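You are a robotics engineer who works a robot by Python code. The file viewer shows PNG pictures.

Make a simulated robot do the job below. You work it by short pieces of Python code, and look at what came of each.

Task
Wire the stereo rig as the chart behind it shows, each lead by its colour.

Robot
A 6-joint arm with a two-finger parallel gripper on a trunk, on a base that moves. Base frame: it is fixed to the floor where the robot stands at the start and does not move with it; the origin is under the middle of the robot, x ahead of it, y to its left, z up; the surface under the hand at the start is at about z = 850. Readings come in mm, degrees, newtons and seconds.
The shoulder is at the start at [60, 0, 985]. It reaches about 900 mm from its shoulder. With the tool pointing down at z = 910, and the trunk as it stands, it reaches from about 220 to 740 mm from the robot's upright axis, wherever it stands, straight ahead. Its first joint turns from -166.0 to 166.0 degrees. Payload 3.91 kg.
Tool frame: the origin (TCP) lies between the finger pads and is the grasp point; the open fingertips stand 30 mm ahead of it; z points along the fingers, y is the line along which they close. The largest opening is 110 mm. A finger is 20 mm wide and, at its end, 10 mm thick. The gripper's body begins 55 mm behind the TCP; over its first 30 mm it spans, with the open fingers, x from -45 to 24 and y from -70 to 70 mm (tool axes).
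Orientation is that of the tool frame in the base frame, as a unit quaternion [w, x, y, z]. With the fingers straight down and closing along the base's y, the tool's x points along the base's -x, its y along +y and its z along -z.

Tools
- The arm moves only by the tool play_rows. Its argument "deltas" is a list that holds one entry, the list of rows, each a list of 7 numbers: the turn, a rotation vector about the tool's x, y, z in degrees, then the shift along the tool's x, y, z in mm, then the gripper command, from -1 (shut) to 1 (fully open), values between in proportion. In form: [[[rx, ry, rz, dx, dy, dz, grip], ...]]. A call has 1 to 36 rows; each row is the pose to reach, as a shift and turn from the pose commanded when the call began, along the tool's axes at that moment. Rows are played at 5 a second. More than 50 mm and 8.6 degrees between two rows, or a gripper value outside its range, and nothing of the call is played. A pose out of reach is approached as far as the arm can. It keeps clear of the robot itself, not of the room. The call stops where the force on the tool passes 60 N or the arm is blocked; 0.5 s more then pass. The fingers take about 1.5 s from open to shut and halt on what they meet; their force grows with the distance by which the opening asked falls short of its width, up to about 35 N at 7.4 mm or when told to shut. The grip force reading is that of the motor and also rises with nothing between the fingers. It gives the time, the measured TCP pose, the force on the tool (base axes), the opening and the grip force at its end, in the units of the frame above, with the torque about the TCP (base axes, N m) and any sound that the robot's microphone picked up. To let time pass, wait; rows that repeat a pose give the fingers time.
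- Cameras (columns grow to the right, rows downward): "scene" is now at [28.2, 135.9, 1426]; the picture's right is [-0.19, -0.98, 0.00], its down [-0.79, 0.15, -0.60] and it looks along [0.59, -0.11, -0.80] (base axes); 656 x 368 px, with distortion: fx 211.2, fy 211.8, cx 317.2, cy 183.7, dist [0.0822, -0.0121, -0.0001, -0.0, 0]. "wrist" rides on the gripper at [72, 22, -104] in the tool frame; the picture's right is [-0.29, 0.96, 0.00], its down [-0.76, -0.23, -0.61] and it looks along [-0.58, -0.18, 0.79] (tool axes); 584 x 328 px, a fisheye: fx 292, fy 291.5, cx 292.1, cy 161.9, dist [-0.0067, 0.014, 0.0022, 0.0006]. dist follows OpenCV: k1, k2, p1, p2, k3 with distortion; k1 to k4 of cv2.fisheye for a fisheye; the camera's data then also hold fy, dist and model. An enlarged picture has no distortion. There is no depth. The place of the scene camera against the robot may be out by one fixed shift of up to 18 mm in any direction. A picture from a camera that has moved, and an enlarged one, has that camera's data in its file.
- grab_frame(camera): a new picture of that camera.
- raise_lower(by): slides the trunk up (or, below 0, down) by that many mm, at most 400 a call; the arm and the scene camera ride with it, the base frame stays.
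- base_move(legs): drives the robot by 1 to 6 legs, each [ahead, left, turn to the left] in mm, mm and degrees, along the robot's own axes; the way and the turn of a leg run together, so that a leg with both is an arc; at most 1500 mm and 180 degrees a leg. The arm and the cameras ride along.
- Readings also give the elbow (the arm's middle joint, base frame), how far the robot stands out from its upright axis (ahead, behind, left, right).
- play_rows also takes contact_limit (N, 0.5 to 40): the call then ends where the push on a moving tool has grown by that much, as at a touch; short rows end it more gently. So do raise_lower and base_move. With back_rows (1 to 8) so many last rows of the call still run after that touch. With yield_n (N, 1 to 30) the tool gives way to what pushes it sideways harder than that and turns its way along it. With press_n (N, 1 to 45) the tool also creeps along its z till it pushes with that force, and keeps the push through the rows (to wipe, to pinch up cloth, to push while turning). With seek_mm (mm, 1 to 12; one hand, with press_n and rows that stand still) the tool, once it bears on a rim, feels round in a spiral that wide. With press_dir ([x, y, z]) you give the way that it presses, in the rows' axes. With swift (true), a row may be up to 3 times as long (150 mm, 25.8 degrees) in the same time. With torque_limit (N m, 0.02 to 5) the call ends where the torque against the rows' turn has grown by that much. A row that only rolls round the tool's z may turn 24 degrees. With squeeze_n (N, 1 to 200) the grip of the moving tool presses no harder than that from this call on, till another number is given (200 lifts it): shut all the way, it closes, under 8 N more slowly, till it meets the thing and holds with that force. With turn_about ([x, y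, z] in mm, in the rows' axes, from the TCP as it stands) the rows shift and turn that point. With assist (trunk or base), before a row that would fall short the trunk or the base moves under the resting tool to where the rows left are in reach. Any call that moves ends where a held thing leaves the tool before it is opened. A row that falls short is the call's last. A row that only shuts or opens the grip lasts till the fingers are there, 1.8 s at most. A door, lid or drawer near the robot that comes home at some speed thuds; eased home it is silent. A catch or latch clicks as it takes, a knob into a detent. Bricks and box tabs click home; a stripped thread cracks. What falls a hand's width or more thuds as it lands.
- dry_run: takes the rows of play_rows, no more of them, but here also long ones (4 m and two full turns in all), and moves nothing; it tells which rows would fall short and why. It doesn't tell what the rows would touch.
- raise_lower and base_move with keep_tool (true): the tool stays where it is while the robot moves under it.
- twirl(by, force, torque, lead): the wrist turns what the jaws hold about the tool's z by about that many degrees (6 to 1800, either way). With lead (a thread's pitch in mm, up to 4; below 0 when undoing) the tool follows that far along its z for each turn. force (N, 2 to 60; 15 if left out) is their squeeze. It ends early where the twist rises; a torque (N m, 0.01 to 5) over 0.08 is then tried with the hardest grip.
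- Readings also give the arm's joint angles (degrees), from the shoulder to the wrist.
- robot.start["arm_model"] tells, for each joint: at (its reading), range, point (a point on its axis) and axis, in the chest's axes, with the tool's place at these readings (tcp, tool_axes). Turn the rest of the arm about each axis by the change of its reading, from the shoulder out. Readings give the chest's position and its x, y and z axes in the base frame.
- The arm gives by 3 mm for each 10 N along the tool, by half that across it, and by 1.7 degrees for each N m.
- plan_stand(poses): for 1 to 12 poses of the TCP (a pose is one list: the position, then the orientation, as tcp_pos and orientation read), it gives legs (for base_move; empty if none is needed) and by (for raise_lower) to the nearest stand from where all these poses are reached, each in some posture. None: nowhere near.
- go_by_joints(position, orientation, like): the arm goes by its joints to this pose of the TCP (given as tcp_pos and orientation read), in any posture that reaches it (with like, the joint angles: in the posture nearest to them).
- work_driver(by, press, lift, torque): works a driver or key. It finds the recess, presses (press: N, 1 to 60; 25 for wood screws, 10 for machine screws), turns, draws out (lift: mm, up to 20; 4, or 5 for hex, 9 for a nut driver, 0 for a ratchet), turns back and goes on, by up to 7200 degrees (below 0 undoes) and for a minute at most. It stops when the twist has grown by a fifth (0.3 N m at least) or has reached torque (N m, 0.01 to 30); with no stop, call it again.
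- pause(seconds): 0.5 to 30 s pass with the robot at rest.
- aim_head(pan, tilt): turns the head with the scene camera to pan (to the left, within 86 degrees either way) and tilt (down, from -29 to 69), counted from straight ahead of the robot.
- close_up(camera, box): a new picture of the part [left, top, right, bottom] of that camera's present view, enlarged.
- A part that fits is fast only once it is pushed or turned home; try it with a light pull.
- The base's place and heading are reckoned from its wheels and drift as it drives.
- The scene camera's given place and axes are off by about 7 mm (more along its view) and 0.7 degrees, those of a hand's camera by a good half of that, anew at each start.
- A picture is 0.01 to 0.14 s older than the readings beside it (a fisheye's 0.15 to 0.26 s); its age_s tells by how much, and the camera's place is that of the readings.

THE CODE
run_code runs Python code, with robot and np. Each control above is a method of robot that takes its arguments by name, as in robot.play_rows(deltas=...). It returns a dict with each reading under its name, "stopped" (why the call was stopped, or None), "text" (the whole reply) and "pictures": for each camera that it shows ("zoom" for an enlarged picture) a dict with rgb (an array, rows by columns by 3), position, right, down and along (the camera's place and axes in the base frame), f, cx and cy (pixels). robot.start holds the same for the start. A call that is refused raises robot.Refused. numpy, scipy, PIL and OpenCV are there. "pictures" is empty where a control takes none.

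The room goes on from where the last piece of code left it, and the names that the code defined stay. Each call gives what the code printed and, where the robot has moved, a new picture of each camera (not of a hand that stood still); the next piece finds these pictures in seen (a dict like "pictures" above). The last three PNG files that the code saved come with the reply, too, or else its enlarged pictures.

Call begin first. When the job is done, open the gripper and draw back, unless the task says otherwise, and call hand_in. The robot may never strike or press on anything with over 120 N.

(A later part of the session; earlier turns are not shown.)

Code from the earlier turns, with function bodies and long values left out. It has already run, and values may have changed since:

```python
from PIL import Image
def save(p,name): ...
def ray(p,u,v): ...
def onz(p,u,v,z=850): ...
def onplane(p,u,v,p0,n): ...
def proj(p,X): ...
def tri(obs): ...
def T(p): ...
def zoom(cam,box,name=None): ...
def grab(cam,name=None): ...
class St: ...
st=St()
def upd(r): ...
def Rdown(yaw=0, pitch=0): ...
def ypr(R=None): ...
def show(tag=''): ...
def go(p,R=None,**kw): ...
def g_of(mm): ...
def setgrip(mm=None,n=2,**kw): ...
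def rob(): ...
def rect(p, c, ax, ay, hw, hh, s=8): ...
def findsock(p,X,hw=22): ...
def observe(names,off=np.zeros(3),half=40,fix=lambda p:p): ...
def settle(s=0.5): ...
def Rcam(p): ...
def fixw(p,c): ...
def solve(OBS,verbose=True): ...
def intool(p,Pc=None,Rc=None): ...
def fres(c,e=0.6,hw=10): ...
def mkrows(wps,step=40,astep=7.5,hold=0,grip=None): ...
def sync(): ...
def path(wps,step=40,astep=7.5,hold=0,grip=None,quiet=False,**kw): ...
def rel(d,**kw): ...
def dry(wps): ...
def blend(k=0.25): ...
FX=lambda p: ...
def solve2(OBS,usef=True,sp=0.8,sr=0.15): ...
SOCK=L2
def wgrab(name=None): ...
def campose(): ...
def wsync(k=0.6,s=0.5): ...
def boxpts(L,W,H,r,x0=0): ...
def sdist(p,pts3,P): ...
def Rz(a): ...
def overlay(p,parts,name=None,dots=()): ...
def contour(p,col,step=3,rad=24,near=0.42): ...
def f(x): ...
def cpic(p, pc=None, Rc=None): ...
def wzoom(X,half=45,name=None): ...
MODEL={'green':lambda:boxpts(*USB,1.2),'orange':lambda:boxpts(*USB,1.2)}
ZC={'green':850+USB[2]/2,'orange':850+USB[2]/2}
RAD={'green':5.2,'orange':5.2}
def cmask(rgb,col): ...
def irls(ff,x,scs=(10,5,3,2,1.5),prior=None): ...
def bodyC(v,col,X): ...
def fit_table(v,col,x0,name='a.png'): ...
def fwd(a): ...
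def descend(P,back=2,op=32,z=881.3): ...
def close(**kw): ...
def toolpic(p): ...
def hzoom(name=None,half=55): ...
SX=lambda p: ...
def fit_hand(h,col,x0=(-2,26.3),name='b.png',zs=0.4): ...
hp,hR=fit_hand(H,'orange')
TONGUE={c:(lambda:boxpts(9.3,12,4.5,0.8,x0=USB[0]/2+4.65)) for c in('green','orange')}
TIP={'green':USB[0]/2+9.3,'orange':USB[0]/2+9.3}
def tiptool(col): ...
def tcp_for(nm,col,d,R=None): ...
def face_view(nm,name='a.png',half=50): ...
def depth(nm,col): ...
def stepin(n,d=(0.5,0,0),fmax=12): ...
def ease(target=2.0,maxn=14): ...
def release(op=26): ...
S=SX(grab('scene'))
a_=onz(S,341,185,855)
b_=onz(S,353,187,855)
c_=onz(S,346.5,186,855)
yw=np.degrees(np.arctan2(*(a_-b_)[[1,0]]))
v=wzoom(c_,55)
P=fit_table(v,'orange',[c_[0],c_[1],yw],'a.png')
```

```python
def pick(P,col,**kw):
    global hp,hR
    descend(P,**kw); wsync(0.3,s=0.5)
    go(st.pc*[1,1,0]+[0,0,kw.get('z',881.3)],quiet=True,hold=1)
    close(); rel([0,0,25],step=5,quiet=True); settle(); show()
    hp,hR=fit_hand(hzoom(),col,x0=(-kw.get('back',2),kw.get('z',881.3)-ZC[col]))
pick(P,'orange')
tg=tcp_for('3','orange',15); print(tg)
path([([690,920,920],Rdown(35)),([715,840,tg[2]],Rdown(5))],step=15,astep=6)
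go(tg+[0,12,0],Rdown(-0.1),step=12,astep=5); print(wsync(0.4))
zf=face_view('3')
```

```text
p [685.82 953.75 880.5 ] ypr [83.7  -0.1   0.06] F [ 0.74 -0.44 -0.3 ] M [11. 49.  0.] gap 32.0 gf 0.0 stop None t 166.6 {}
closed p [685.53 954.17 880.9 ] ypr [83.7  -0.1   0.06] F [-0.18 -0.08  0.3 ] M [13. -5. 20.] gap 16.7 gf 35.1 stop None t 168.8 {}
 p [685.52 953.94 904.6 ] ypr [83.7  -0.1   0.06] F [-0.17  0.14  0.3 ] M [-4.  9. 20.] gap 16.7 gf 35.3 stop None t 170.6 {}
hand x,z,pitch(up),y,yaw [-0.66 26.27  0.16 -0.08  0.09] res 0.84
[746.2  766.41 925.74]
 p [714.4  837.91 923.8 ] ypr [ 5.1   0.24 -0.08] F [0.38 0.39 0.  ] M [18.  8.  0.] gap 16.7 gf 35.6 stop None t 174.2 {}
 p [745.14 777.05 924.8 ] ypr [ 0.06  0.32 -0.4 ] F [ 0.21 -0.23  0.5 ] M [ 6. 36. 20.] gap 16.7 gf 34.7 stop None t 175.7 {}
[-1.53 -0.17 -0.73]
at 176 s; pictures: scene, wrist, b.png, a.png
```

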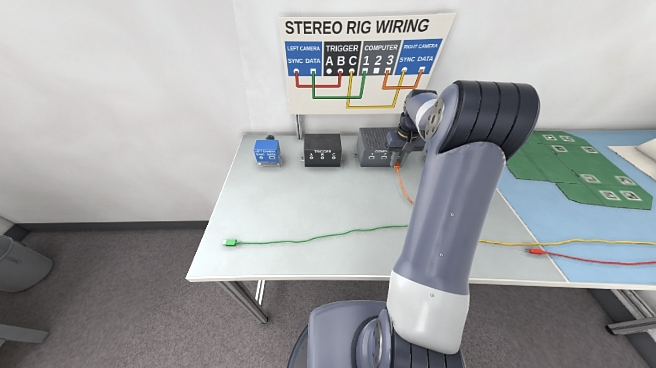

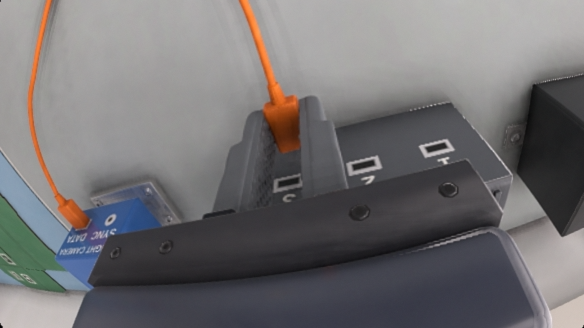

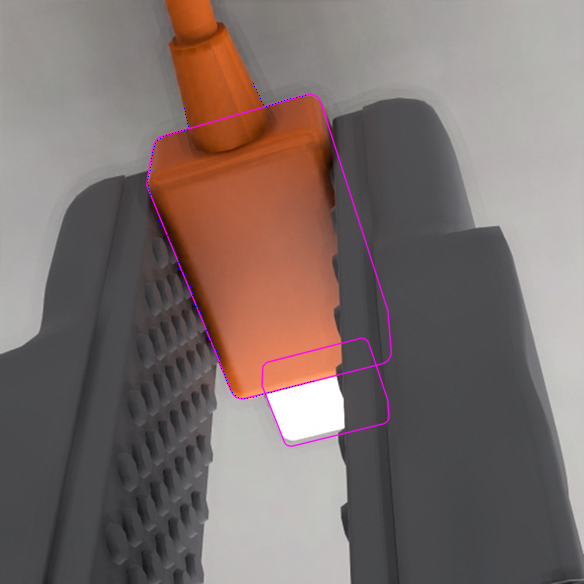

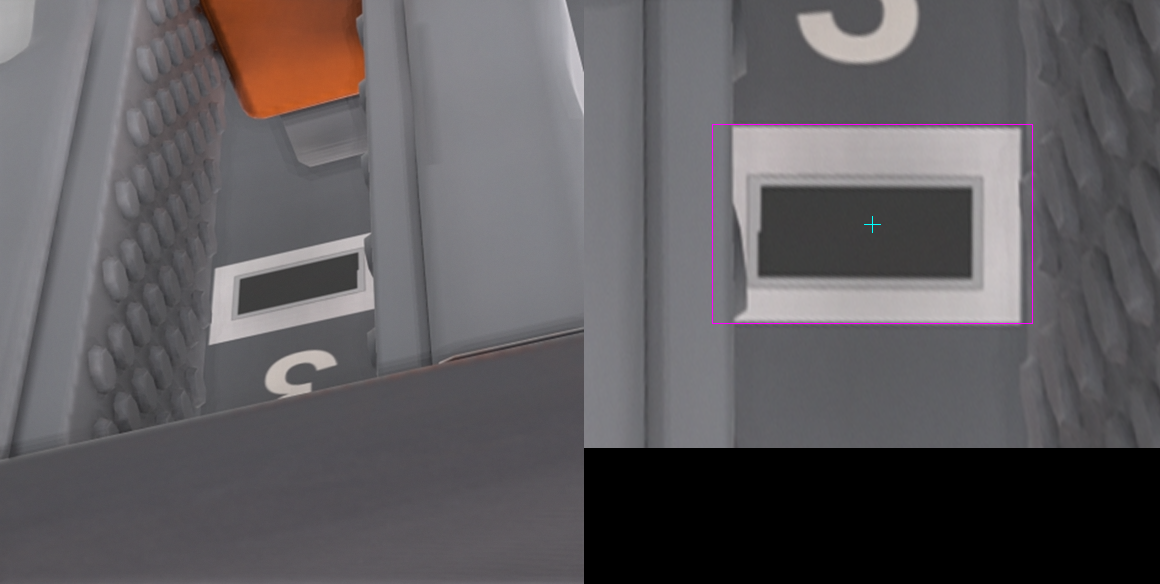

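```python
def step(d,n=3):
    row=[0,0,0]+[float(x) for x in st.Rc.T@np.array(d,float)]+[st.grip]
    r=upd(robot.play_rows(deltas=[[row]*n])); st.pc=st.pc+np.array(d,float); return r
def insert(nm,col,adj,fmax=20,maxn=30,dn=0.9):
    go(tcp_for(nm,col,7)+adj,step=4,hold=1,quiet=True)
    go(tcp_for(nm,col,2.5)+adj,step=1,hold=2,quiet=True,contact_limit=4)
    push(nm,col,fmax,maxn,dn)
def push(nm,col,fmax=20,maxn=30,dn=0.9):
    lat=np.zeros(3)
    for i in range(maxn):
        r=step(np.array([dn,0,0])+lat,4)
        dc=(st.pc+st.Rc@tiptool(col))-SOCK[nm]; dm=(st.p+st.R@tiptool(col))-SOCK[nm]
        print(i,'cmd',dc.round(1),'meas',dm.round(1),'F',st.F.round(1),r['stopped'] or '',[l for l in r['text'].split('\n') if 'sound' in l or 'click' in l] or '')
        F=st.F; db=lambda f:np.sign(f)*max(0,abs(f)-1.0)
        lat=np.array([0,np.clip(db(F[1])*0.15,-.4,.4),np.clip(db(F[2])*0.25,-.4,.4)])
        if -F[0]>fmax or r['stopped']: break
        if -F[0]>8 and dm[0]<0.3 and dc[0]<5: print('blocked at the mouth?'); break
    print(depth(nm,col)); hzoom('a.png')
insert('3','orange',np.array([0,0.45,1.0]))
```

```text
0 cmd [-1.5  0.4  1.1] meas [-2.1  1.2 -0.3] F [-0.5 -0.8 -0.6]  
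1 cmd [-0.6  0.4  1.1] meas [-1.5 -0.4 -0.5] F [ 0.2  0.5 -4.7]  
2 cmd [0.3 0.4 0.7] meas [-0.7  0.1  0.2] F [-1.3 -0.3 -1.7]  
3 cmd [1.2 0.4 0.5] meas [-0.4  0.1  0.1] F [-2.7 -0.4 -0.4]  
4 cmd [2.1 0.4 0.5] meas [ 0.4 -0.3  0.6] F [-4.   0.5 -0.4]  
5 cmd [3.  0.4 0.5] meas [ 0.5 -0.6 -0.2] F [-3.7 -0.3 -0.9]  
6 cmd [3.9 0.4 0.5] meas [ 0.9 -0.6 -0.2] F [-4.5  0.1 -0.2]  
7 cmd [4.8 0.4 0.5] meas [ 2.6 -0.6 -0.2] F [-7.1 -0.3  1.5]  
8 cmd [5.7 0.4 0.6] meas [ 2.9 -0.6 -0.2] F [-8.2 -0.6 -0.3]  
9 cmd [6.6 0.4 0.6] meas [ 3.1 -0.7 -0.2] F [-7.5  0.1 -0.3]  
10 cmd [7.5 0.4 0.6] meas [ 3.6  0.3 -0. ] F [-10.4  -1.    0.4]  
11 cmd [8.4 0.4 0.6] meas [ 3.7  0.3 -0. ] F [-10.6   0.    0.1]  
12 cmd [9.3 0.4 0.6] meas [ 3.6 -0.7 -0.7] F [-13.1  -0.3  -1.3]  
13 cmd [10.2  0.4  0.5] meas [ 6.4 -0.5  0.1] F [-8.5  0.   0.4]  
14 cmd [11.1  0.4  0.5] meas [ 7.3 -0.3 -0.5] F [-9.   0.7  0. ]  
15 cmd [12.   0.4  0.5] meas [ 8.5 -0.1  0.3] F [-9.2 -0.7 -0.3]  
16 cmd [12.9  0.4  0.5] meas [ 8.6 -0.   0.3] F [-11.   -0.3  -0.3]  
17 cmd [13.8  0.4  0.5] meas [ 8.5 -0.1  0.2] F [-12.7   0.2   0. ]  
18 cmd [14.7  0.4  0.5] meas [ 8.6 -0.1  0.2] F [-14.6  -0.1   0.1]  
19 cmd [15.6  0.4  0.5] meas [ 8.6 -0.1  0.2] F [-18.3   1.2   0.6]  
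20 cmd [16.5  0.4  0.5] meas [ 8.6 -0.1  0.2] F [-21.2   0.8   0.6]  
(array([ 9.21,  0.7 , -0.13]), array([ 8.55, -0.11,  0.23]))
at 198 s; pictures: scene, wrist, a.png
```

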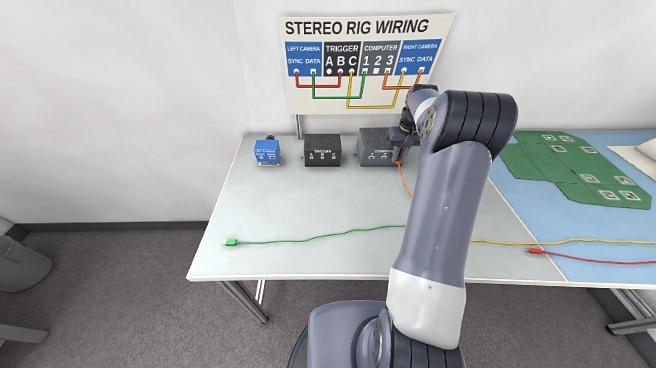

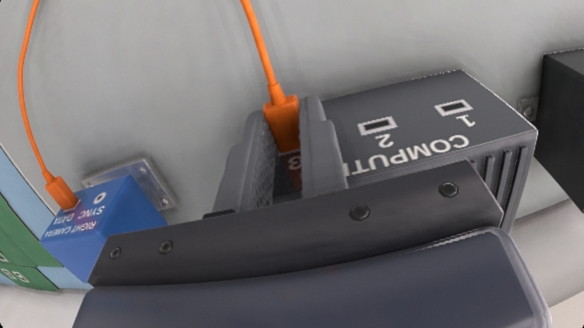

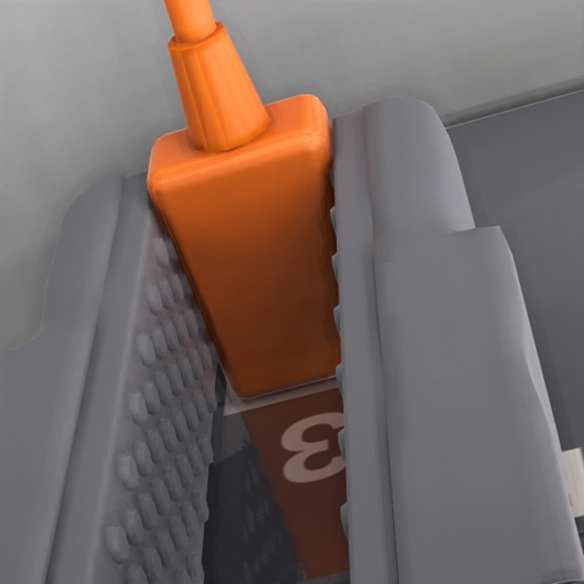

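```python
ease(2.0); release()
go([735,815,965],Rdown(-35,15),grip=g_of(70)); print(wsync(0.5))
wzoom(SOCK['3']-[15,0,0],45,'a.png')
path([([600,1000,1000],Rdown(30)),([470,1308,910],Rdown(88))],grip=g_of(40)); print(wsync(0.5))
v=wzoom([470,1312,855],55); P=fit_table(v,'green',[470,1312,88],'b.png')
```

```text
0 pc [775.1  766.89 926.22] p [770.14 766.23 926.3 ] F [-16.12  -0.89   0.2 ] M [  9. 376. -50.] None []
0 pc [772.6  766.89 926.22] p [770.01 766.28 926.1 ] F [-8.93 -1.32  0.  ] M [-27. 185. -20.] None []
0 pc [770.19 766.89 926.22] p [769.79 766.29 926.  ] F [-2.99 -0.66 -0.3 ] M [-22. 100. -40.] None []
0 pc [769.1  766.89 926.22] p [769.75 766.39 926.  ] F [ 4.1  -3.33 -3.3 ] M [-60. -37. -70.] None []
0 pc [769.9  766.89 926.22] p [769.75 766.39 926.  ] F [ 2.08 -2.47 -3.7 ] M [-80.   8. -60.] None []
grip p [769.75 766.39 926.2 ] ypr [-0.05  0.14 -0.09] F [-0.09 -0.04  0.2 ] M [  5.  13. -20.] gap 25.7 gf 0.0 stop None t 204.2 {}
 p [758.02 769.18 975.1 ] ypr [-0.05  0.14 -0.09] F [0.41 0.07 0.7 ] M [-13.   5. -10.] gap 25.7 gf 0.0 stop None t 206.5 {}
 p [734.21 815.62 965.3 ] ypr [-34.72  14.96   0.09] F [-0.12  0.27 -0.4 ] M [ 53. -20.  20.] gap 70.2 gf 0.0 stop None t 208.3 {}
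[-0.77  2.08  0.97]
 p [ 470.57 1306.1   910.  ] ypr [87.76 -0.22 -0.13] F [0.47 0.43 0.1 ] M [ -8.  18. -40.] gap 40.2 gf 0.1 stop None t 213.4 {}
[ 2.61 -0.57 -1.19]
plug [ 468.83 1311.77   88.88] med res px 0.56
at 214 s; pictures: scene, wrist, a.png, b.png
```

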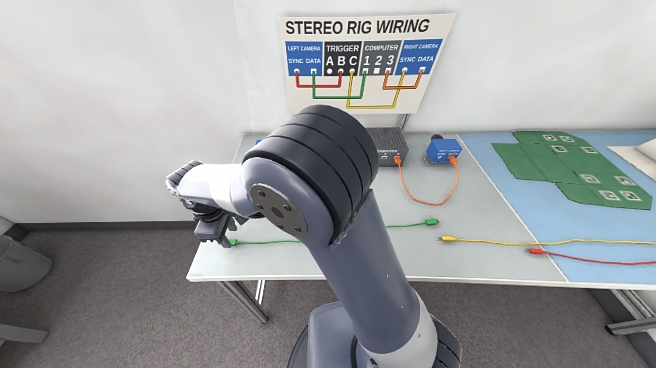

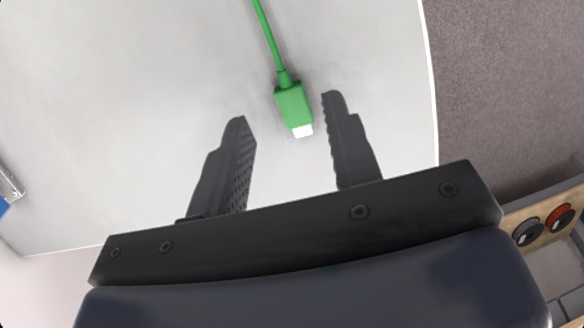

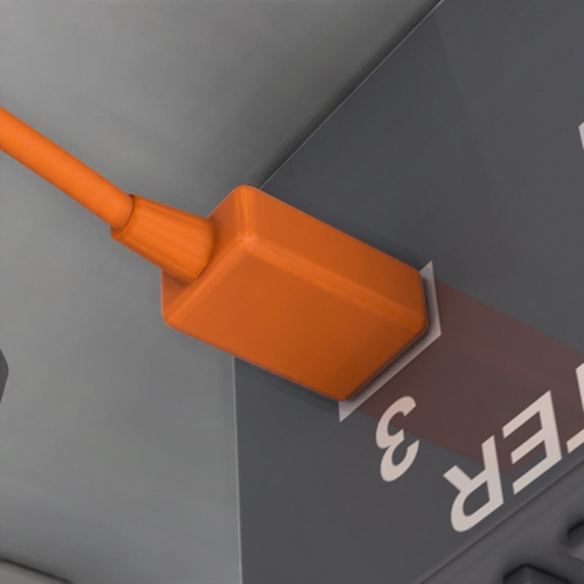

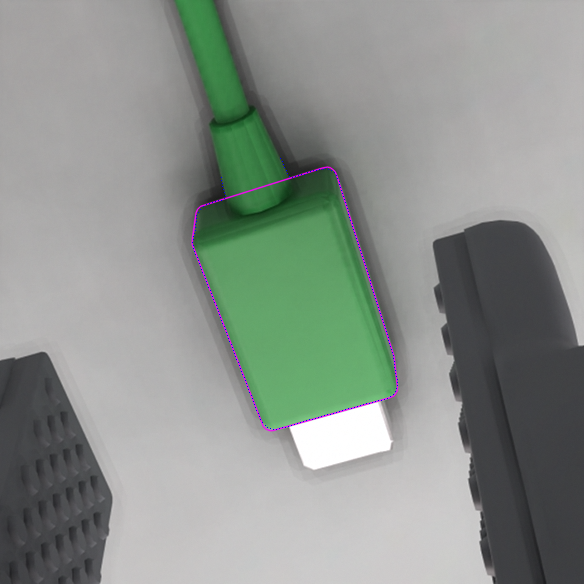

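```python
pick(P,'green')
tg=tcp_for('LD','green',15); print(tg); print(dry([(tg,Rdown(0)),(tg+[32,0,0],None)]))
path([([560,1275,920],Rdown(55)),([690,1250,tg[2]],Rdown(15))],step=15,astep=6)
go(tg+[0,12,0],Rdown(-0.1),step=12,astep=5); print(wsync(0.4))
zf=face_view('LD')
```

```text
p [ 468.93 1308.33  879.3 ] ypr [88.78 -0.23  0.28] F [-0.67 -0.95  0.2 ] M [  0.   0. -20.] gap 32.0 gf 0.1 stop None t 215.7 {}
closed p [ 467.11 1309.71  880.6 ] ypr [88.78 -0.23  0.28] F [ 0.27 -0.86 -0.2 ] M [-27. -12. -10.] gap 16.8 gf 34.9 stop None t 217.9 {}
 p [ 468.95 1308.78  906.1 ] ypr [88.78 -0.23  0.28] F [-0.23 -0.97 -0.7 ] M [-23. -21.   0.] gap 16.8 gf 35.7 stop None t 219.7 {}
hand x,z,pitch(up),y,yaw [-1.45 26.35  0.12  0.17  0.04] res 0.92
[ 746.82 1232.33  925.05]
every row is in reach
 p [ 688.95 1249.14  924.3 ] ypr [15.13 -0.22 -0.13] F [ 0.78 -0.53 -0.6 ] M [ -1. -22.   0.] gap 16.8 gf 34.9 stop None t 224.0 {}
 p [ 744.49 1243.95  923.9 ] ypr [ 0.08 -0.    0.  ] F [ 0.3  -0.19 -0.5 ] M [ 24.  44. -10.] gap 16.8 gf 35.4 stop None t 225.6 {}
[-1.74  1.41 -1.13]
at 226 s; pictures: scene, wrist, b.png, a.png
```

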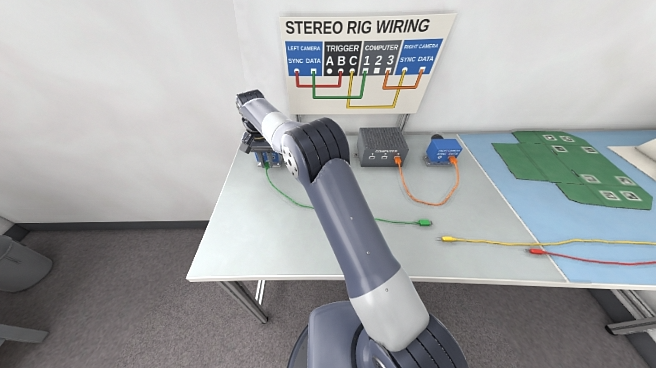

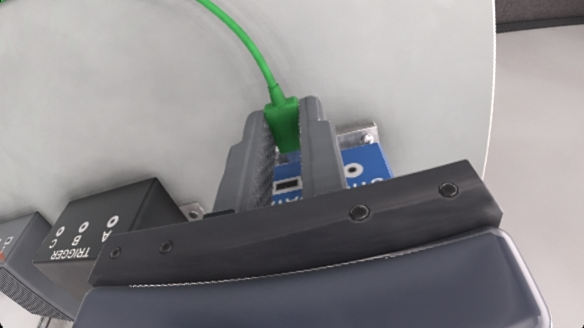

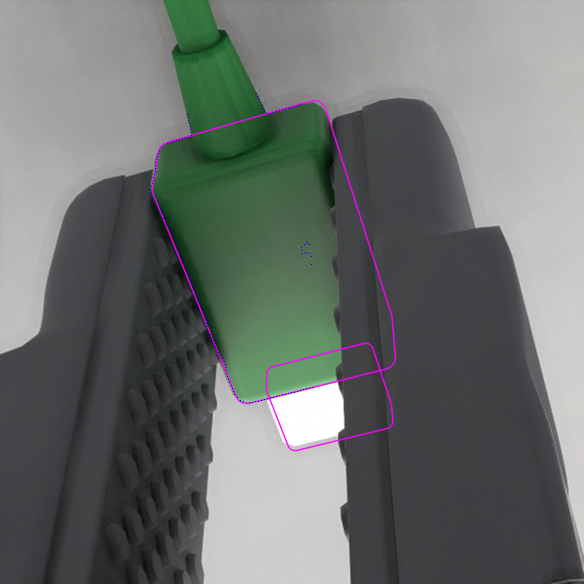

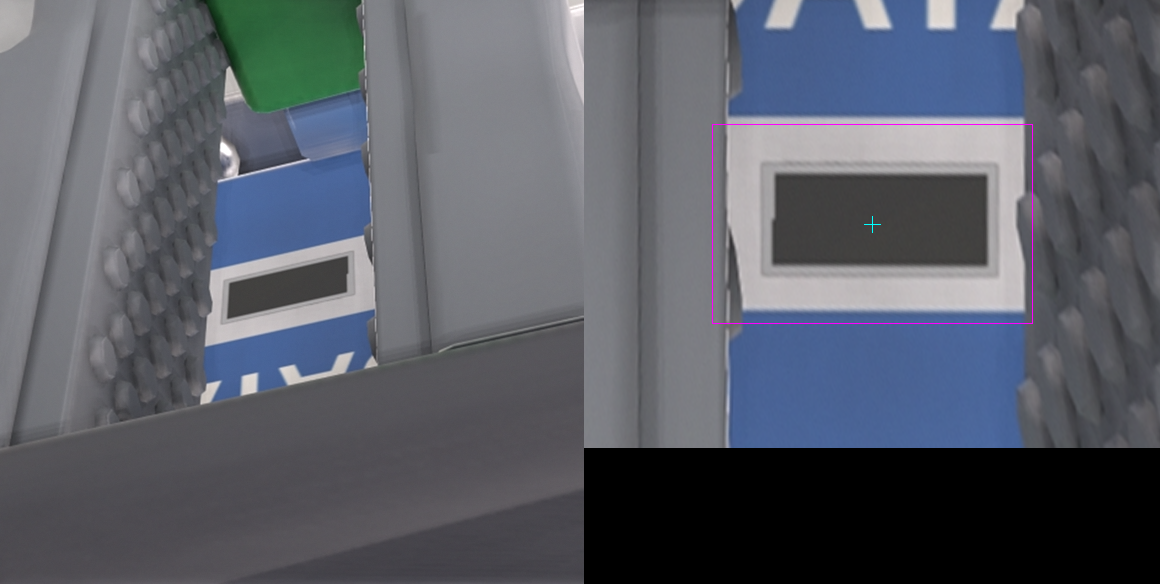

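```python
insert('LD','green',np.array([0,-0.5,0.9]))
```

```text
0 cmd [-1.6 -0.5  0.9] meas [-2.5 -0.8  1.4] F [ 0.6 -0.3 -0.1]  
1 cmd [-0.7 -0.5  0.9] meas [-0.6 -1.4  0.9] F [ 0.6  0.2 -0.5]  
2 cmd [ 0.2 -0.5  0.9] meas [-1.  -0.5  0.5] F [ 0.4 -0.1 -0.2]  
3 cmd [ 1.1 -0.5  0.9] meas [-0.4 -0.5  0.5] F [-1.3  0.7  1.2]  
4 cmd [ 2.  -0.5  1. ] meas [ 1.  -0.7  1.2] F [-2.3 -0.3  0. ]  
5 cmd [ 2.9 -0.5  1. ] meas [ 0.9 -1.4  0. ] F [-3.8  0.7  0.9]  
6 cmd [ 3.8 -0.5  1. ] meas [ 1.3 -1.3  0. ] F [-5.4 -0.3  0.6]  
7 cmd [ 4.7 -0.5  1. ] meas [ 0.7  0.2 -0.4] F [-7.4  0.2  0.2]  
8 cmd [ 5.6 -0.5  1. ] meas [ 1.   0.3 -0.4] F [-7.4 -0.2 -0.2]  
9 cmd [ 6.5 -0.5  1. ] meas [ 1.2  0.3 -0.4] F [-8.   0.4 -0.6]  
10 cmd [ 7.4 -0.5  1. ] meas [ 2.8 -1.2 -0.5] F [-9.5 -0.7  0.3]  
11 cmd [ 8.3 -0.5  1. ] meas [ 2.9 -1.2 -0.5] F [-10.1   0.    0. ]  
12 cmd [ 9.2 -0.5  1. ] meas [ 4.3 -1.4  0.9] F [-11.9  -1.1   0.8]  
13 cmd [10.1 -0.5  1. ] meas [ 5.9 -0.4  0. ] F [-9.  -0.2  0.9]  
14 cmd [11.  -0.5  1. ] meas [ 6.2 -0.2 -0.3] F [-8.5 -0.9  1. ]  
15 cmd [11.9 -0.5  1. ] meas [ 6.6 -0.1 -0.3] F [-9.2 -0.2  0.8]  
16 cmd [12.8 -0.5  1. ] meas [ 6.7 -0.2 -0.3] F [-11.2  -0.9   2.4]  
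17 cmd [13.7 -0.5  1.3] meas [ 7.3 -0.1  0.5] F [-13.5  -1.1   1.5]  
18 cmd [14.6 -0.5  1.4] meas [ 7.2 -0.   0.4] F [-15.7  -1.5   1.1]  
19 cmd [15.5 -0.5  1.5] meas [ 7.2 -0.1  0.4] F [-18.5  -2.   -1.2]  
20 cmd [16.4 -0.7  1.4] meas [ 7.2 -0.1  0.4] F [-20.   -0.8   1.5]  
(array([8.48, 0.21, 0.42]), array([ 7.24, -0.11,  0.36]))
at 248 s; pictures: scene, wrist, a.png
```

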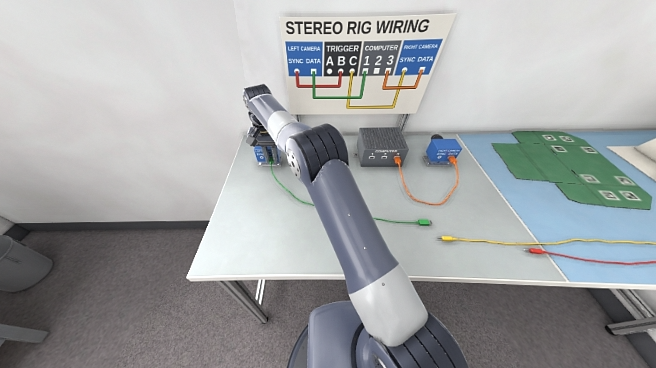

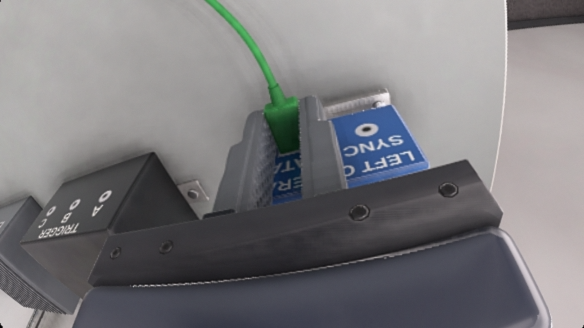

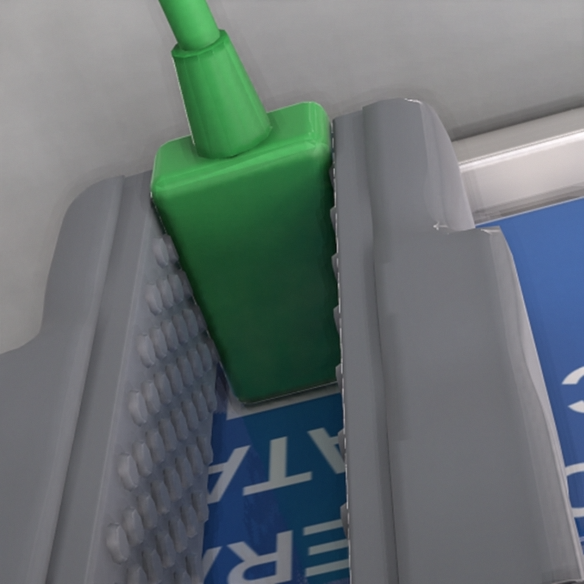

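```python
ease(2.0); release()
S=SX(grab('scene')); a_=onz(S,432,223,855); b_=onz(S,418,222,855); c_=onz(S,424.5,222.5,855); yw=np.degrees(np.arctan2(*(a_-b_)[[1,0]])); print(c_,yw)
go([735,1190,965],Rdown(35,15),grip=g_of(70)); print(wsync(0.5))
wzoom(SOCK['LD']-[15,0,0],45,'a.png')
path([([620,950,1000],Rdown(-30)),([c_[0],c_[1]+2,910],Rdown(yw))],grip=g_of(40)); print(wsync(0.5))
v=wzoom(c_,55); P=fit_table(v,'green',[c_[0],c_[1],yw],'b.png')
```

```text
0 pc [ 775.72 1231.58  926.45] p [ 769.49 1232.16  925.8 ] F [-16.45   0.6    0.5 ] M [  -0.  372. -100.] None []
0 pc [ 773.22 1231.58  926.45] p [ 769.31 1232.08  925.7 ] F [-7.66  2.74 -0.9 ] M [ 67. 194. -50.] None []
0 pc [ 771.09 1231.58  926.45] p [ 769.22 1232.04  925.6 ] F [-3.08  3.01 -1.9 ] M [ 50. 110. -50.] None []
0 pc [ 769.98 1231.58  926.45] p [ 769.13 1232.    925.6 ] F [-0.04  3.81 -2.2 ] M [ 35.  70. -10.] None []
0 pc [ 769.53 1231.58  926.45] p [ 769.13 1232.    925.6 ] F [-0.49  2.84 -2.4 ] M [53. 78.  0.] None []
0 pc [ 768.98 1231.58  926.45] p [ 769.04 1231.96  925.5 ] F [ 2.79  3.09 -2.2 ] M [111. -28.  50.] None []
0 pc [ 769.78 1231.58  926.45] p [ 769.04 1231.96  925.6 ] F [-0.8  3.8 -2.9] M [51. 33. 40.] None []
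grip p [ 769.68 1229.51  926.7 ] ypr [-0.28  0.09  0.14] F [ 0.37 -0.6  -0.1 ] M [ 21. -23. -20.] gap 25.8 gf 0.0 stop None t 255.0 {}
 p [ 755.81 1229.72  975.7 ] ypr [-0.28  0.09  0.14] F [0.19 0.3  0.8 ] M [ 0.  0. 20.] gap 25.8 gf 0.1 stop None t 257.1 {}
[534.03 734.13 855.  ] -94.22443538152329
 p [ 734.5  1189.13  964.5 ] ypr [35.06 14.91  0.15] F [ 0.32 -0.73 -0.2 ] M [ 14.  17. -20.] gap 70.0 gf 0.1 stop None t 258.7 {}
[ 0.84  0.06 -0.05]
 p [533.35 735.24 908.3 ] ypr [-94.14   0.12   0.2 ] F [1.14 0.39 0.2 ] M [-14. -17.   0.] gap 40.3 gf 0.0 stop None t 264.0 {}
[-1.07  0.32 -1.49]
plug [534.28 734.36 -89.83] med res px 0.76
at 264 s; pictures: scene, wrist, a.png, b.png
```

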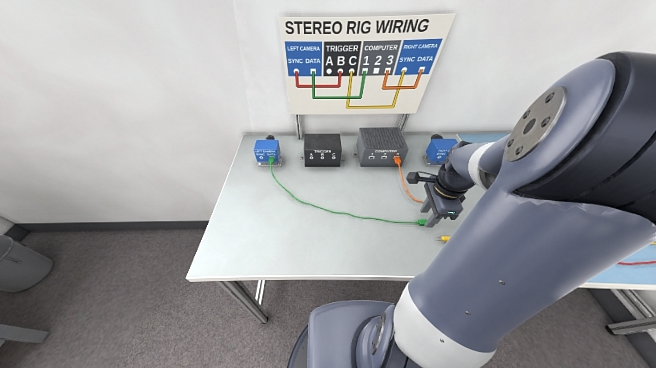

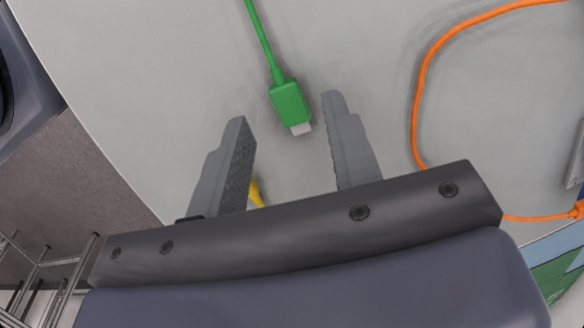

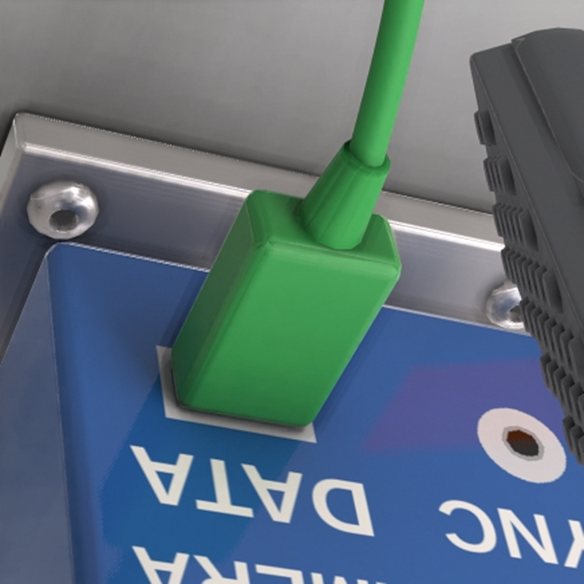

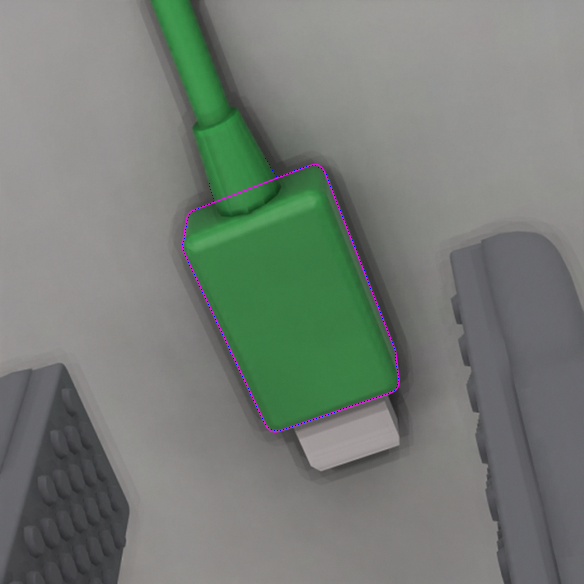

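```python
pick(P,'green')
tg=tcp_for('1','green',15); print(tg)
path([([590,780,920],Rdown(-50)),([690,845,tg[2]],Rdown(-12))],step=15,astep=6)
go(tg+[0,12,0],Rdown(-0.1),step=12,astep=5); print(wsync(0.4))
zf=face_view('1')
```

```text
p [533.78 735.76 881.6 ] ypr [-89.98  -0.     0.  ] F [ 0.48 -0.34  0.9 ] M [22. -1.  0.] gap 32.2 gf 0.0 stop None t 266.3 {}
closed p [533.57 735.99 879.9 ] ypr [-89.98   0.06   0.1 ] F [ 0.32 -0.73 -0.5 ] M [-4.  9.  0.] gap 16.7 gf 35.1 stop None t 268.5 {}
 p [533.85 735.35 904.7 ] ypr [-89.98   0.06   0.1 ] F [-0.43  0.47 -1.3 ] M [-14. -17. -20.] gap 16.7 gf 34.7 stop None t 270.4 {}
hand x,z,pitch(up),y,yaw [-2.67 26.29  0.25  0.1   0.08] res 1.99
[744.42 858.21 925.65]
 p [689.45 842.41 924.6 ] ypr [-12.04   0.07   0.14] F [ 0.62 -0.16  0.  ] M [ 34. -28.  20.] gap 16.7 gf 35.2 stop None t 274.0 {}
 p [744.1  868.43 925.2 ] ypr [-0.28  0.05 -0.22] F [-0.96 -0.31 -0.8 ] M [-13.   5. -10.] gap 16.7 gf 35.1 stop None t 276.2 {}
[-0.48 -0.34  0.24]
at 277 s; pictures: scene, wrist, b.png, a.png
```

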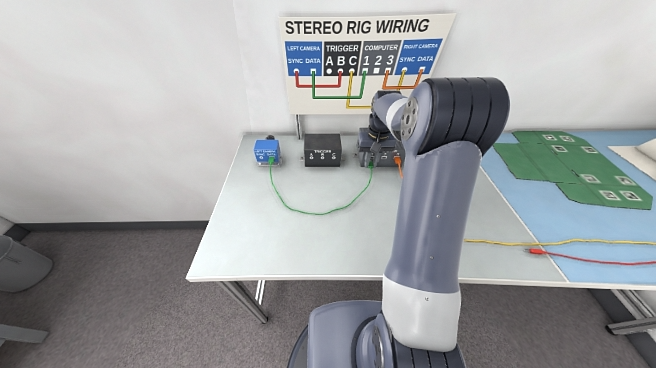

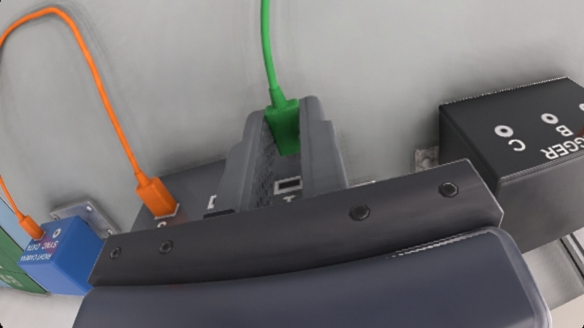

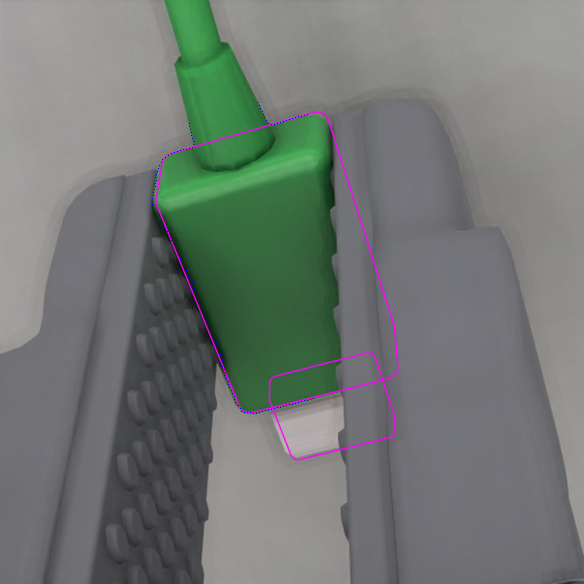

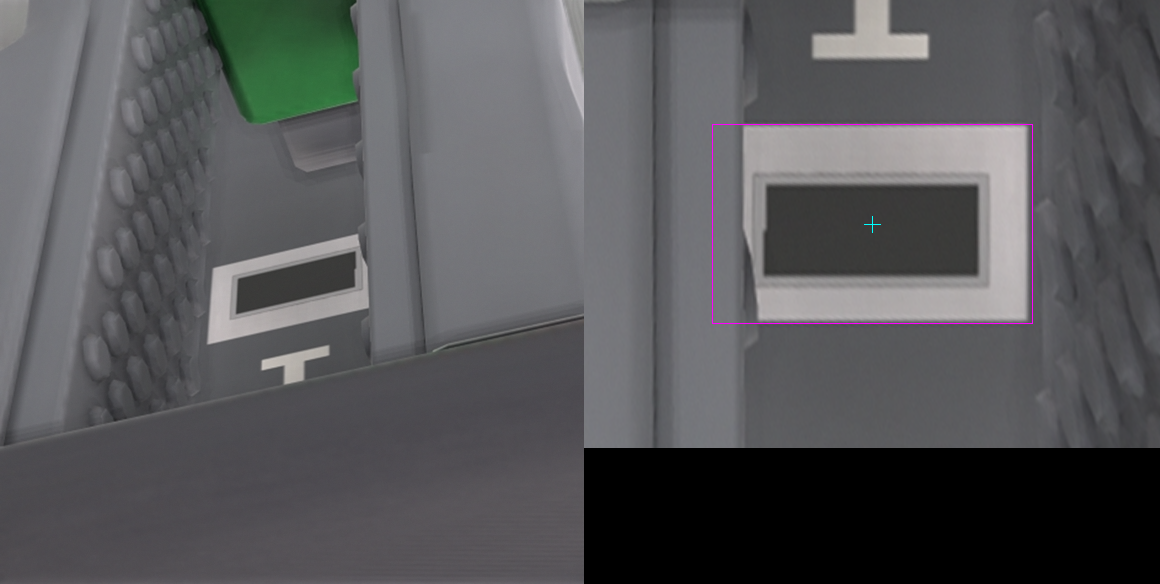

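```python
insert('1','green',np.array([0,0.05,0.5]))
```

```text
0 cmd [-1.6  0.   0.5] meas [-1.9 -1.1 -0.2] F [ 0.1  0.2 -0.1]  
1 cmd [-0.7  0.   0.5] meas [-1.4 -1.4 -0.5] F [-0.3  0.3 -0.1]  
2 cmd [0.2 0.  0.5] meas [-1.1 -0.9 -0.1] F [-0.3 -0.8 -2.9]  
3 cmd [1.1 0.  0.1] meas [-0.5 -1.8  0.4] F [-0.9  0.7 -1.4]  
4 cmd [ 2.  0. -0.] meas [-0.2 -1.7  0.4] F [-2.  -0.4 -0.4]  
5 cmd [ 2.9  0.  -0. ] meas [ 1.4 -1.6 -1.1] F [-3.8 -0.8  0.3]  
6 cmd [ 3.8  0.  -0. ] meas [ 1.8 -1.4 -1. ] F [-3.5 -0.1 -1. ]  
7 cmd [ 4.7  0.  -0. ] meas [ 2.1 -0.  -0.3] F [-7.1  2.3 -1.5]  
8 cmd [ 5.6  0.2 -0.1] meas [ 2.6  0.1 -0.2] F [-7.3 -1.   1.5]  
9 cmd [ 6.5  0.2 -0. ] meas [ 3.4 -0.9 -0.3] F [-7.9  0.6 -1.1]  
10 cmd [ 7.4  0.2 -0. ] meas [ 3.1 -1.6 -0.8] F [-10.   -0.2  -0.3]  
11 cmd [ 8.3  0.2 -0. ] meas [ 3.3 -1.7 -0.9] F [-12.    1.    1.7]  
12 cmd [9.2 0.2 0.1] meas [ 3.7 -0.  -1.8] F [-11.7   0.3   0.8]  
13 cmd [10.1  0.2  0.1] meas [ 5.6 -0.2 -0.7] F [-10.   -0.4   0.6]  
14 cmd [11.   0.2  0.1] meas [ 6.2 -0.3 -0.8] F [-8.1  1.   0.2]  
15 cmd [11.9  0.2  0.1] meas [ 8.5 -1.3  0.7] F [-9.3  1.8 -0.5]  
16 cmd [12.8  0.3  0.1] meas [ 8.6 -1.4  0.7] F [-10.3  -0.6  -1.1]  
17 cmd [13.7  0.3  0.1] meas [ 8.5 -1.4  0.7] F [-11.7  -1.    0.3]  
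18 cmd [14.6  0.3  0.1] meas [ 8.5 -1.4  0.7] F [-12.5  -1.    0.4]  
19 cmd [15.5  0.3  0.1] meas [ 8.6 -1.4  0.7] F [-15.1  -0.4  -0.6]  
20 cmd [16.4  0.3  0.1] meas [ 8.5 -1.3  0.6] F [-17.5  -0.7   0.3]  
21 cmd [17.3  0.3  0.1] meas [ 8.5 -1.4  0.7] F [-20.   -1.    0.1]  
(array([ 8.22,  0.09, -1.12]), array([ 8.53, -1.38,  0.7 ]))
at 299 s; pictures: scene, wrist, a.png
```

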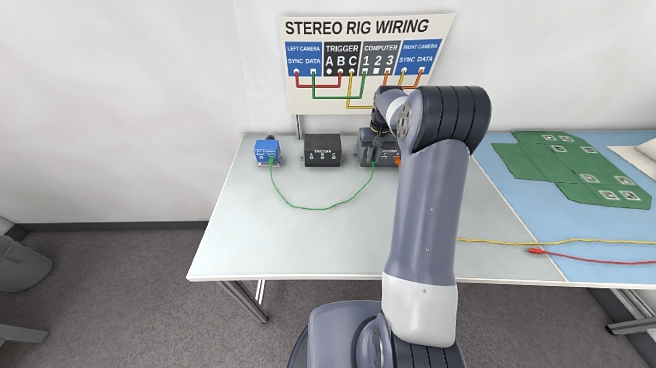

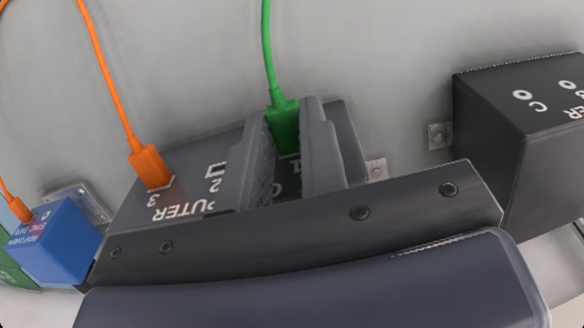

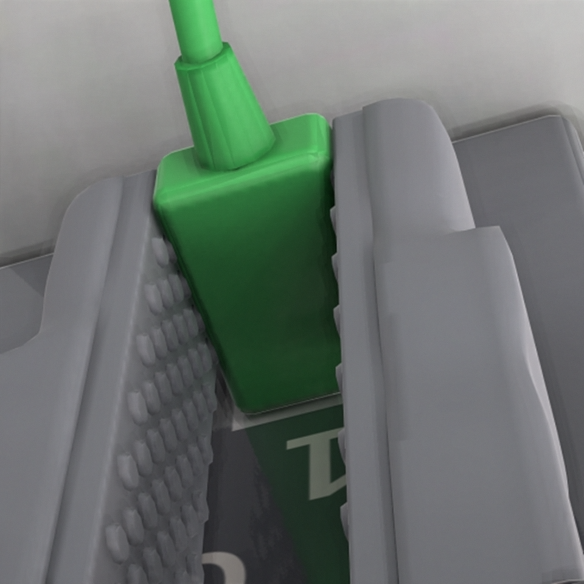

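```python
ease(2.0); release()
go([735,905,965],Rdown(-35,15),grip=g_of(70)); print(wsync(0.5))
wzoom(SOCK['1']-[15,0,0],45,'a.png')
path([([600,750,980],Rdown(0,10)),([500,668,915],Rdown(10,20))],grip=g_of(70)); print(wsync(0.5))
Y1=wzoom([480,688,855],55,'b.png')
path([([490,680,930],Rdown(50,0)),([480,686,908],Rdown(90))],grip=g_of(40)); print(wsync(0.4))
Y2=wzoom([480,690,855],55,'c.png')
```

```text
0 pc [774.22 858.57 925.77] p [768.44 856.89 926.8 ] F [-15.6   -1.32  -0.4 ] M [ 21. 348.  30.] None []
0 pc [771.72 858.57 925.77] p [768.31 856.94 926.6 ] F [-8.13 -0.64  0.2 ] M [-27. 185.  20.] None []
0 pc [769.49 858.57 925.77] p [768.13 856.86 926.5 ] F [-3.45 -1.85 -0.1 ] M [-22. 100.  40.] None []
0 pc [768.29 858.57 925.77] p [768.09 856.95 926.4 ] F [ 0.51 -0.65 -0.4 ] M [-37. -16.   0.] None []
0 pc [767.89 858.57 925.77] p [768.09 856.95 926.4 ] F [-0.07 -0.58  0.  ] M [-9. -4. 10.] None []
0 pc [767.44 858.57 925.77] p [768.   856.91 926.4 ] F [ 3.56 -0.39 -1.1 ] M [ 10. -72.   0.] None []
0 pc [768.24 858.57 925.77] p [768.   856.91 926.4 ] F [ 0.32 -1.72 -0.4 ] M [-14. -17. -30.] None []
grip p [768.11 857.4  926.6 ] ypr [-0.28 -0.11 -0.02] F [-0.37 -0.16  0.6 ] M [ 21. -23.   0.] gap 26.1 gf 0.0 stop None t 306.4 {}
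 p [756.14 858.01 974.4 ] ypr [-0.28 -0.11 -0.02] F [-1.03  0.09  0.2 ] M [9. 4. 0.] gap 26.1 gf 0.0 stop None t 308.6 {}
 p [733.33 903.91 964.1 ] ypr [-34.9   14.76   0.26] F [-0.18 -0.08 -0.4 ] M [-42. -29. -50.] gap 70.1 gf 0.0 stop None t 310.4 {}
[-2.28  0.08 -0.27]
 p [499.56 667.49 915.8 ] ypr [10.   19.85 -0.14] F [0.44 0.74 0.1 ] M [-9. -4. 10.] gap 70.1 gf 0.0 stop None t 313.9 {}
[0.94 0.75 0.76]
 p [480.05 683.69 907.4 ] ypr [90.34  0.13  0.19] F [-0.37  0.6   0.4 ] M [-37. -16.  10.] gap 40.4 gf 0.2 stop None t 317.2 {}
[ 1.07 -0.02  0.38]
at 318 s; pictures: scene, wrist, a.png, b.png, c.png
```

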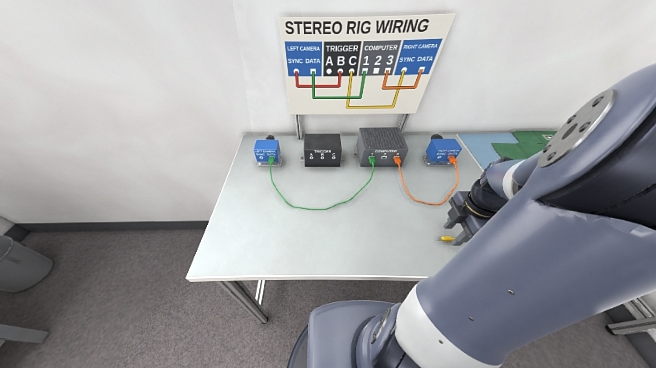

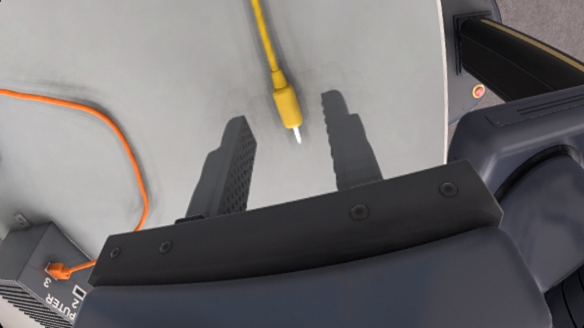

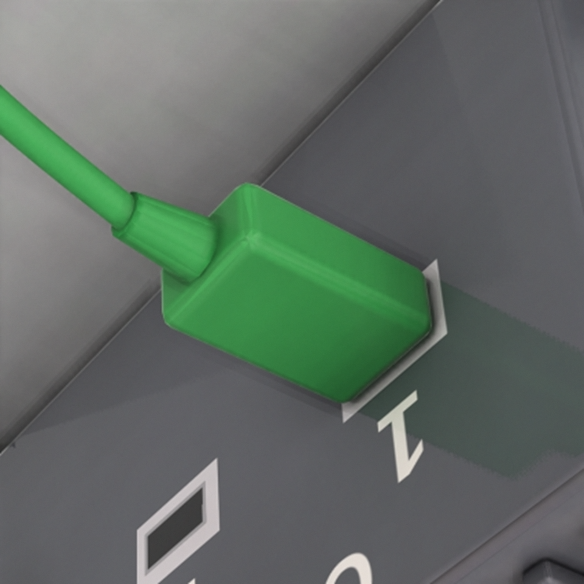

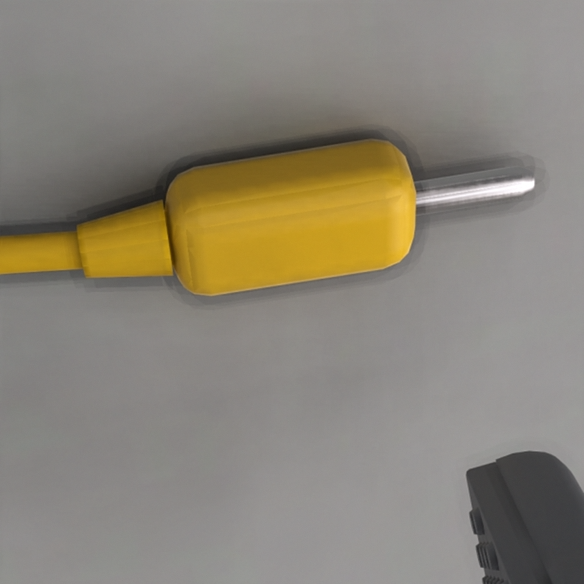

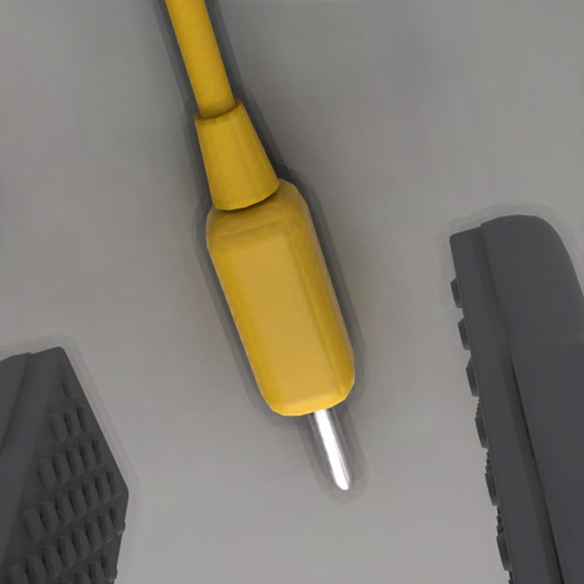

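```python
RAD['yellow']=RAD['red']=4.8
Cy=[bodyC(v,'yellow',[480,688,856])[0] for v in (Y1,Y2)]
def ff(x):
    pts=boxpts(x[0],x[1],x[2],x[3])@Rz(x[6]).T+[x[4],x[5],850+x[2]/2]
    return np.r_[sdist(Y1,pts+x[7:10],Cy[0]),sdist(Y2,pts,Cy[1])]
X=onz(Y2,283,305,856)
x=irls(ff,[26,12,12,3,X[0],X[1],90,0,0,0],prior=lambda x:x[7:10]*5); print(x)
pts=boxpts(x[0],x[1],x[2],x[3])@Rz(x[6]).T+[x[4],x[5],850+x[2]/2]
Image.fromarray(np.hstack([overlay(Y1,[pts+x[7:10]]),overlay(Y2,[pts])])).save('a.png')
c=np.array([x[4],x[5],850+x[2]/2])
print(Rz(x[6]).T@(onz(Y1,535,183,c[2]+x[9])-x[7:10]-c),Rz(x[6]).T@(onz(Y1,480,176,c[2]+x[9])-x[7:10]-c),Rz(x[6]).T@(onz(Y1,484,203,c[2]+x[9])-x[7:10]-c),Rz(x[6]).T@(onz(Y2,344,487,c[2])-c))
xy=x
```

```text
[ 28.23  12.12  12.04   4.06 481.06 688.26  89.83  -0.98   0.46  -0.74]
[28.01 -0.26  0.  ] [21.63  1.6   0.  ] [22.34 -1.73  0.  ] [27.73 -0.26  0.  ]
at 318 s; pictures: a.png
```

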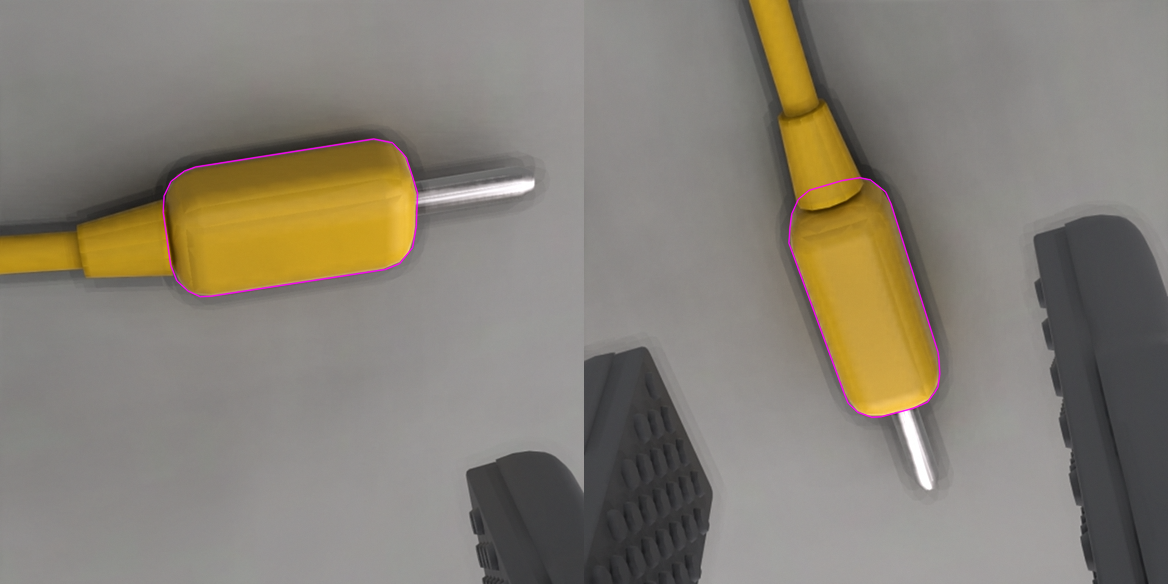

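```python
for c in('yellow','red'):
    MODEL[c]=lambda:boxpts(28.2,12.1,12.1,4.0); ZC[c]=856.0; TIP[c]=28.0; TONGUE[c]=lambda:boxpts(14,3.5,3.5,1.7,x0=21)
P=fit_table(Y2,'yellow',[481,688,90],None)
descend(P,op=28); wsync(0.3); go(st.pc*[1,1,0]+[0,0,881.3],quiet=True,hold=1)
v=wzoom([P[0],P[1],856],50); P2=fit_table(v,'yellow',P,'a.png'); print('in tool before closing',st.Rc.T@(np.array([P2[0],P2[1],856])-st.pc))
close(); rel([0,0,25],step=5,quiet=True); settle(); show()
H=hzoom('c.png'); RAD['yellow']=3.0
hp,hR=fit_hand(H,'yellow',x0=(-2,25.3)); RAD['yellow']=4.8
```

```text
plug [481.06 688.25  89.67] med res px 0.4
 p [480.96 684.09 879.5 ] ypr [89.61  0.23 -0.28] F [-0.24  0.55 -0.2 ] M [22. -1.  0.] gap 28.4 gf 0.1 stop None t 319.5 {}
plug [480.45 688.7   89.79] med res px 0.58
in tool before closing [-2.69  0.85 25.3 ]
closed p [481.19 684.08 879.3 ] ypr [89.61  0.23 -0.28] F [ 0.71 -0.12  0.4 ] M [-16.  37.  10.] gap 10.8 gf 35.5 stop None t 321.6 {}
 p [480.71 684.42 904.4 ] ypr [89.61  0.23 -0.28] F [-0.69  0.57 -0.1 ] M [ 38.  39. -10.] gap 10.8 gf 35.4 stop None t 323.6 {}
hand x,z,pitch(up),y,yaw [-0.44 25.3  -0.02 -0.01  0.  ] res 5.93
at 324 s; pictures: scene, wrist, a.png, c.png, b.png
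```

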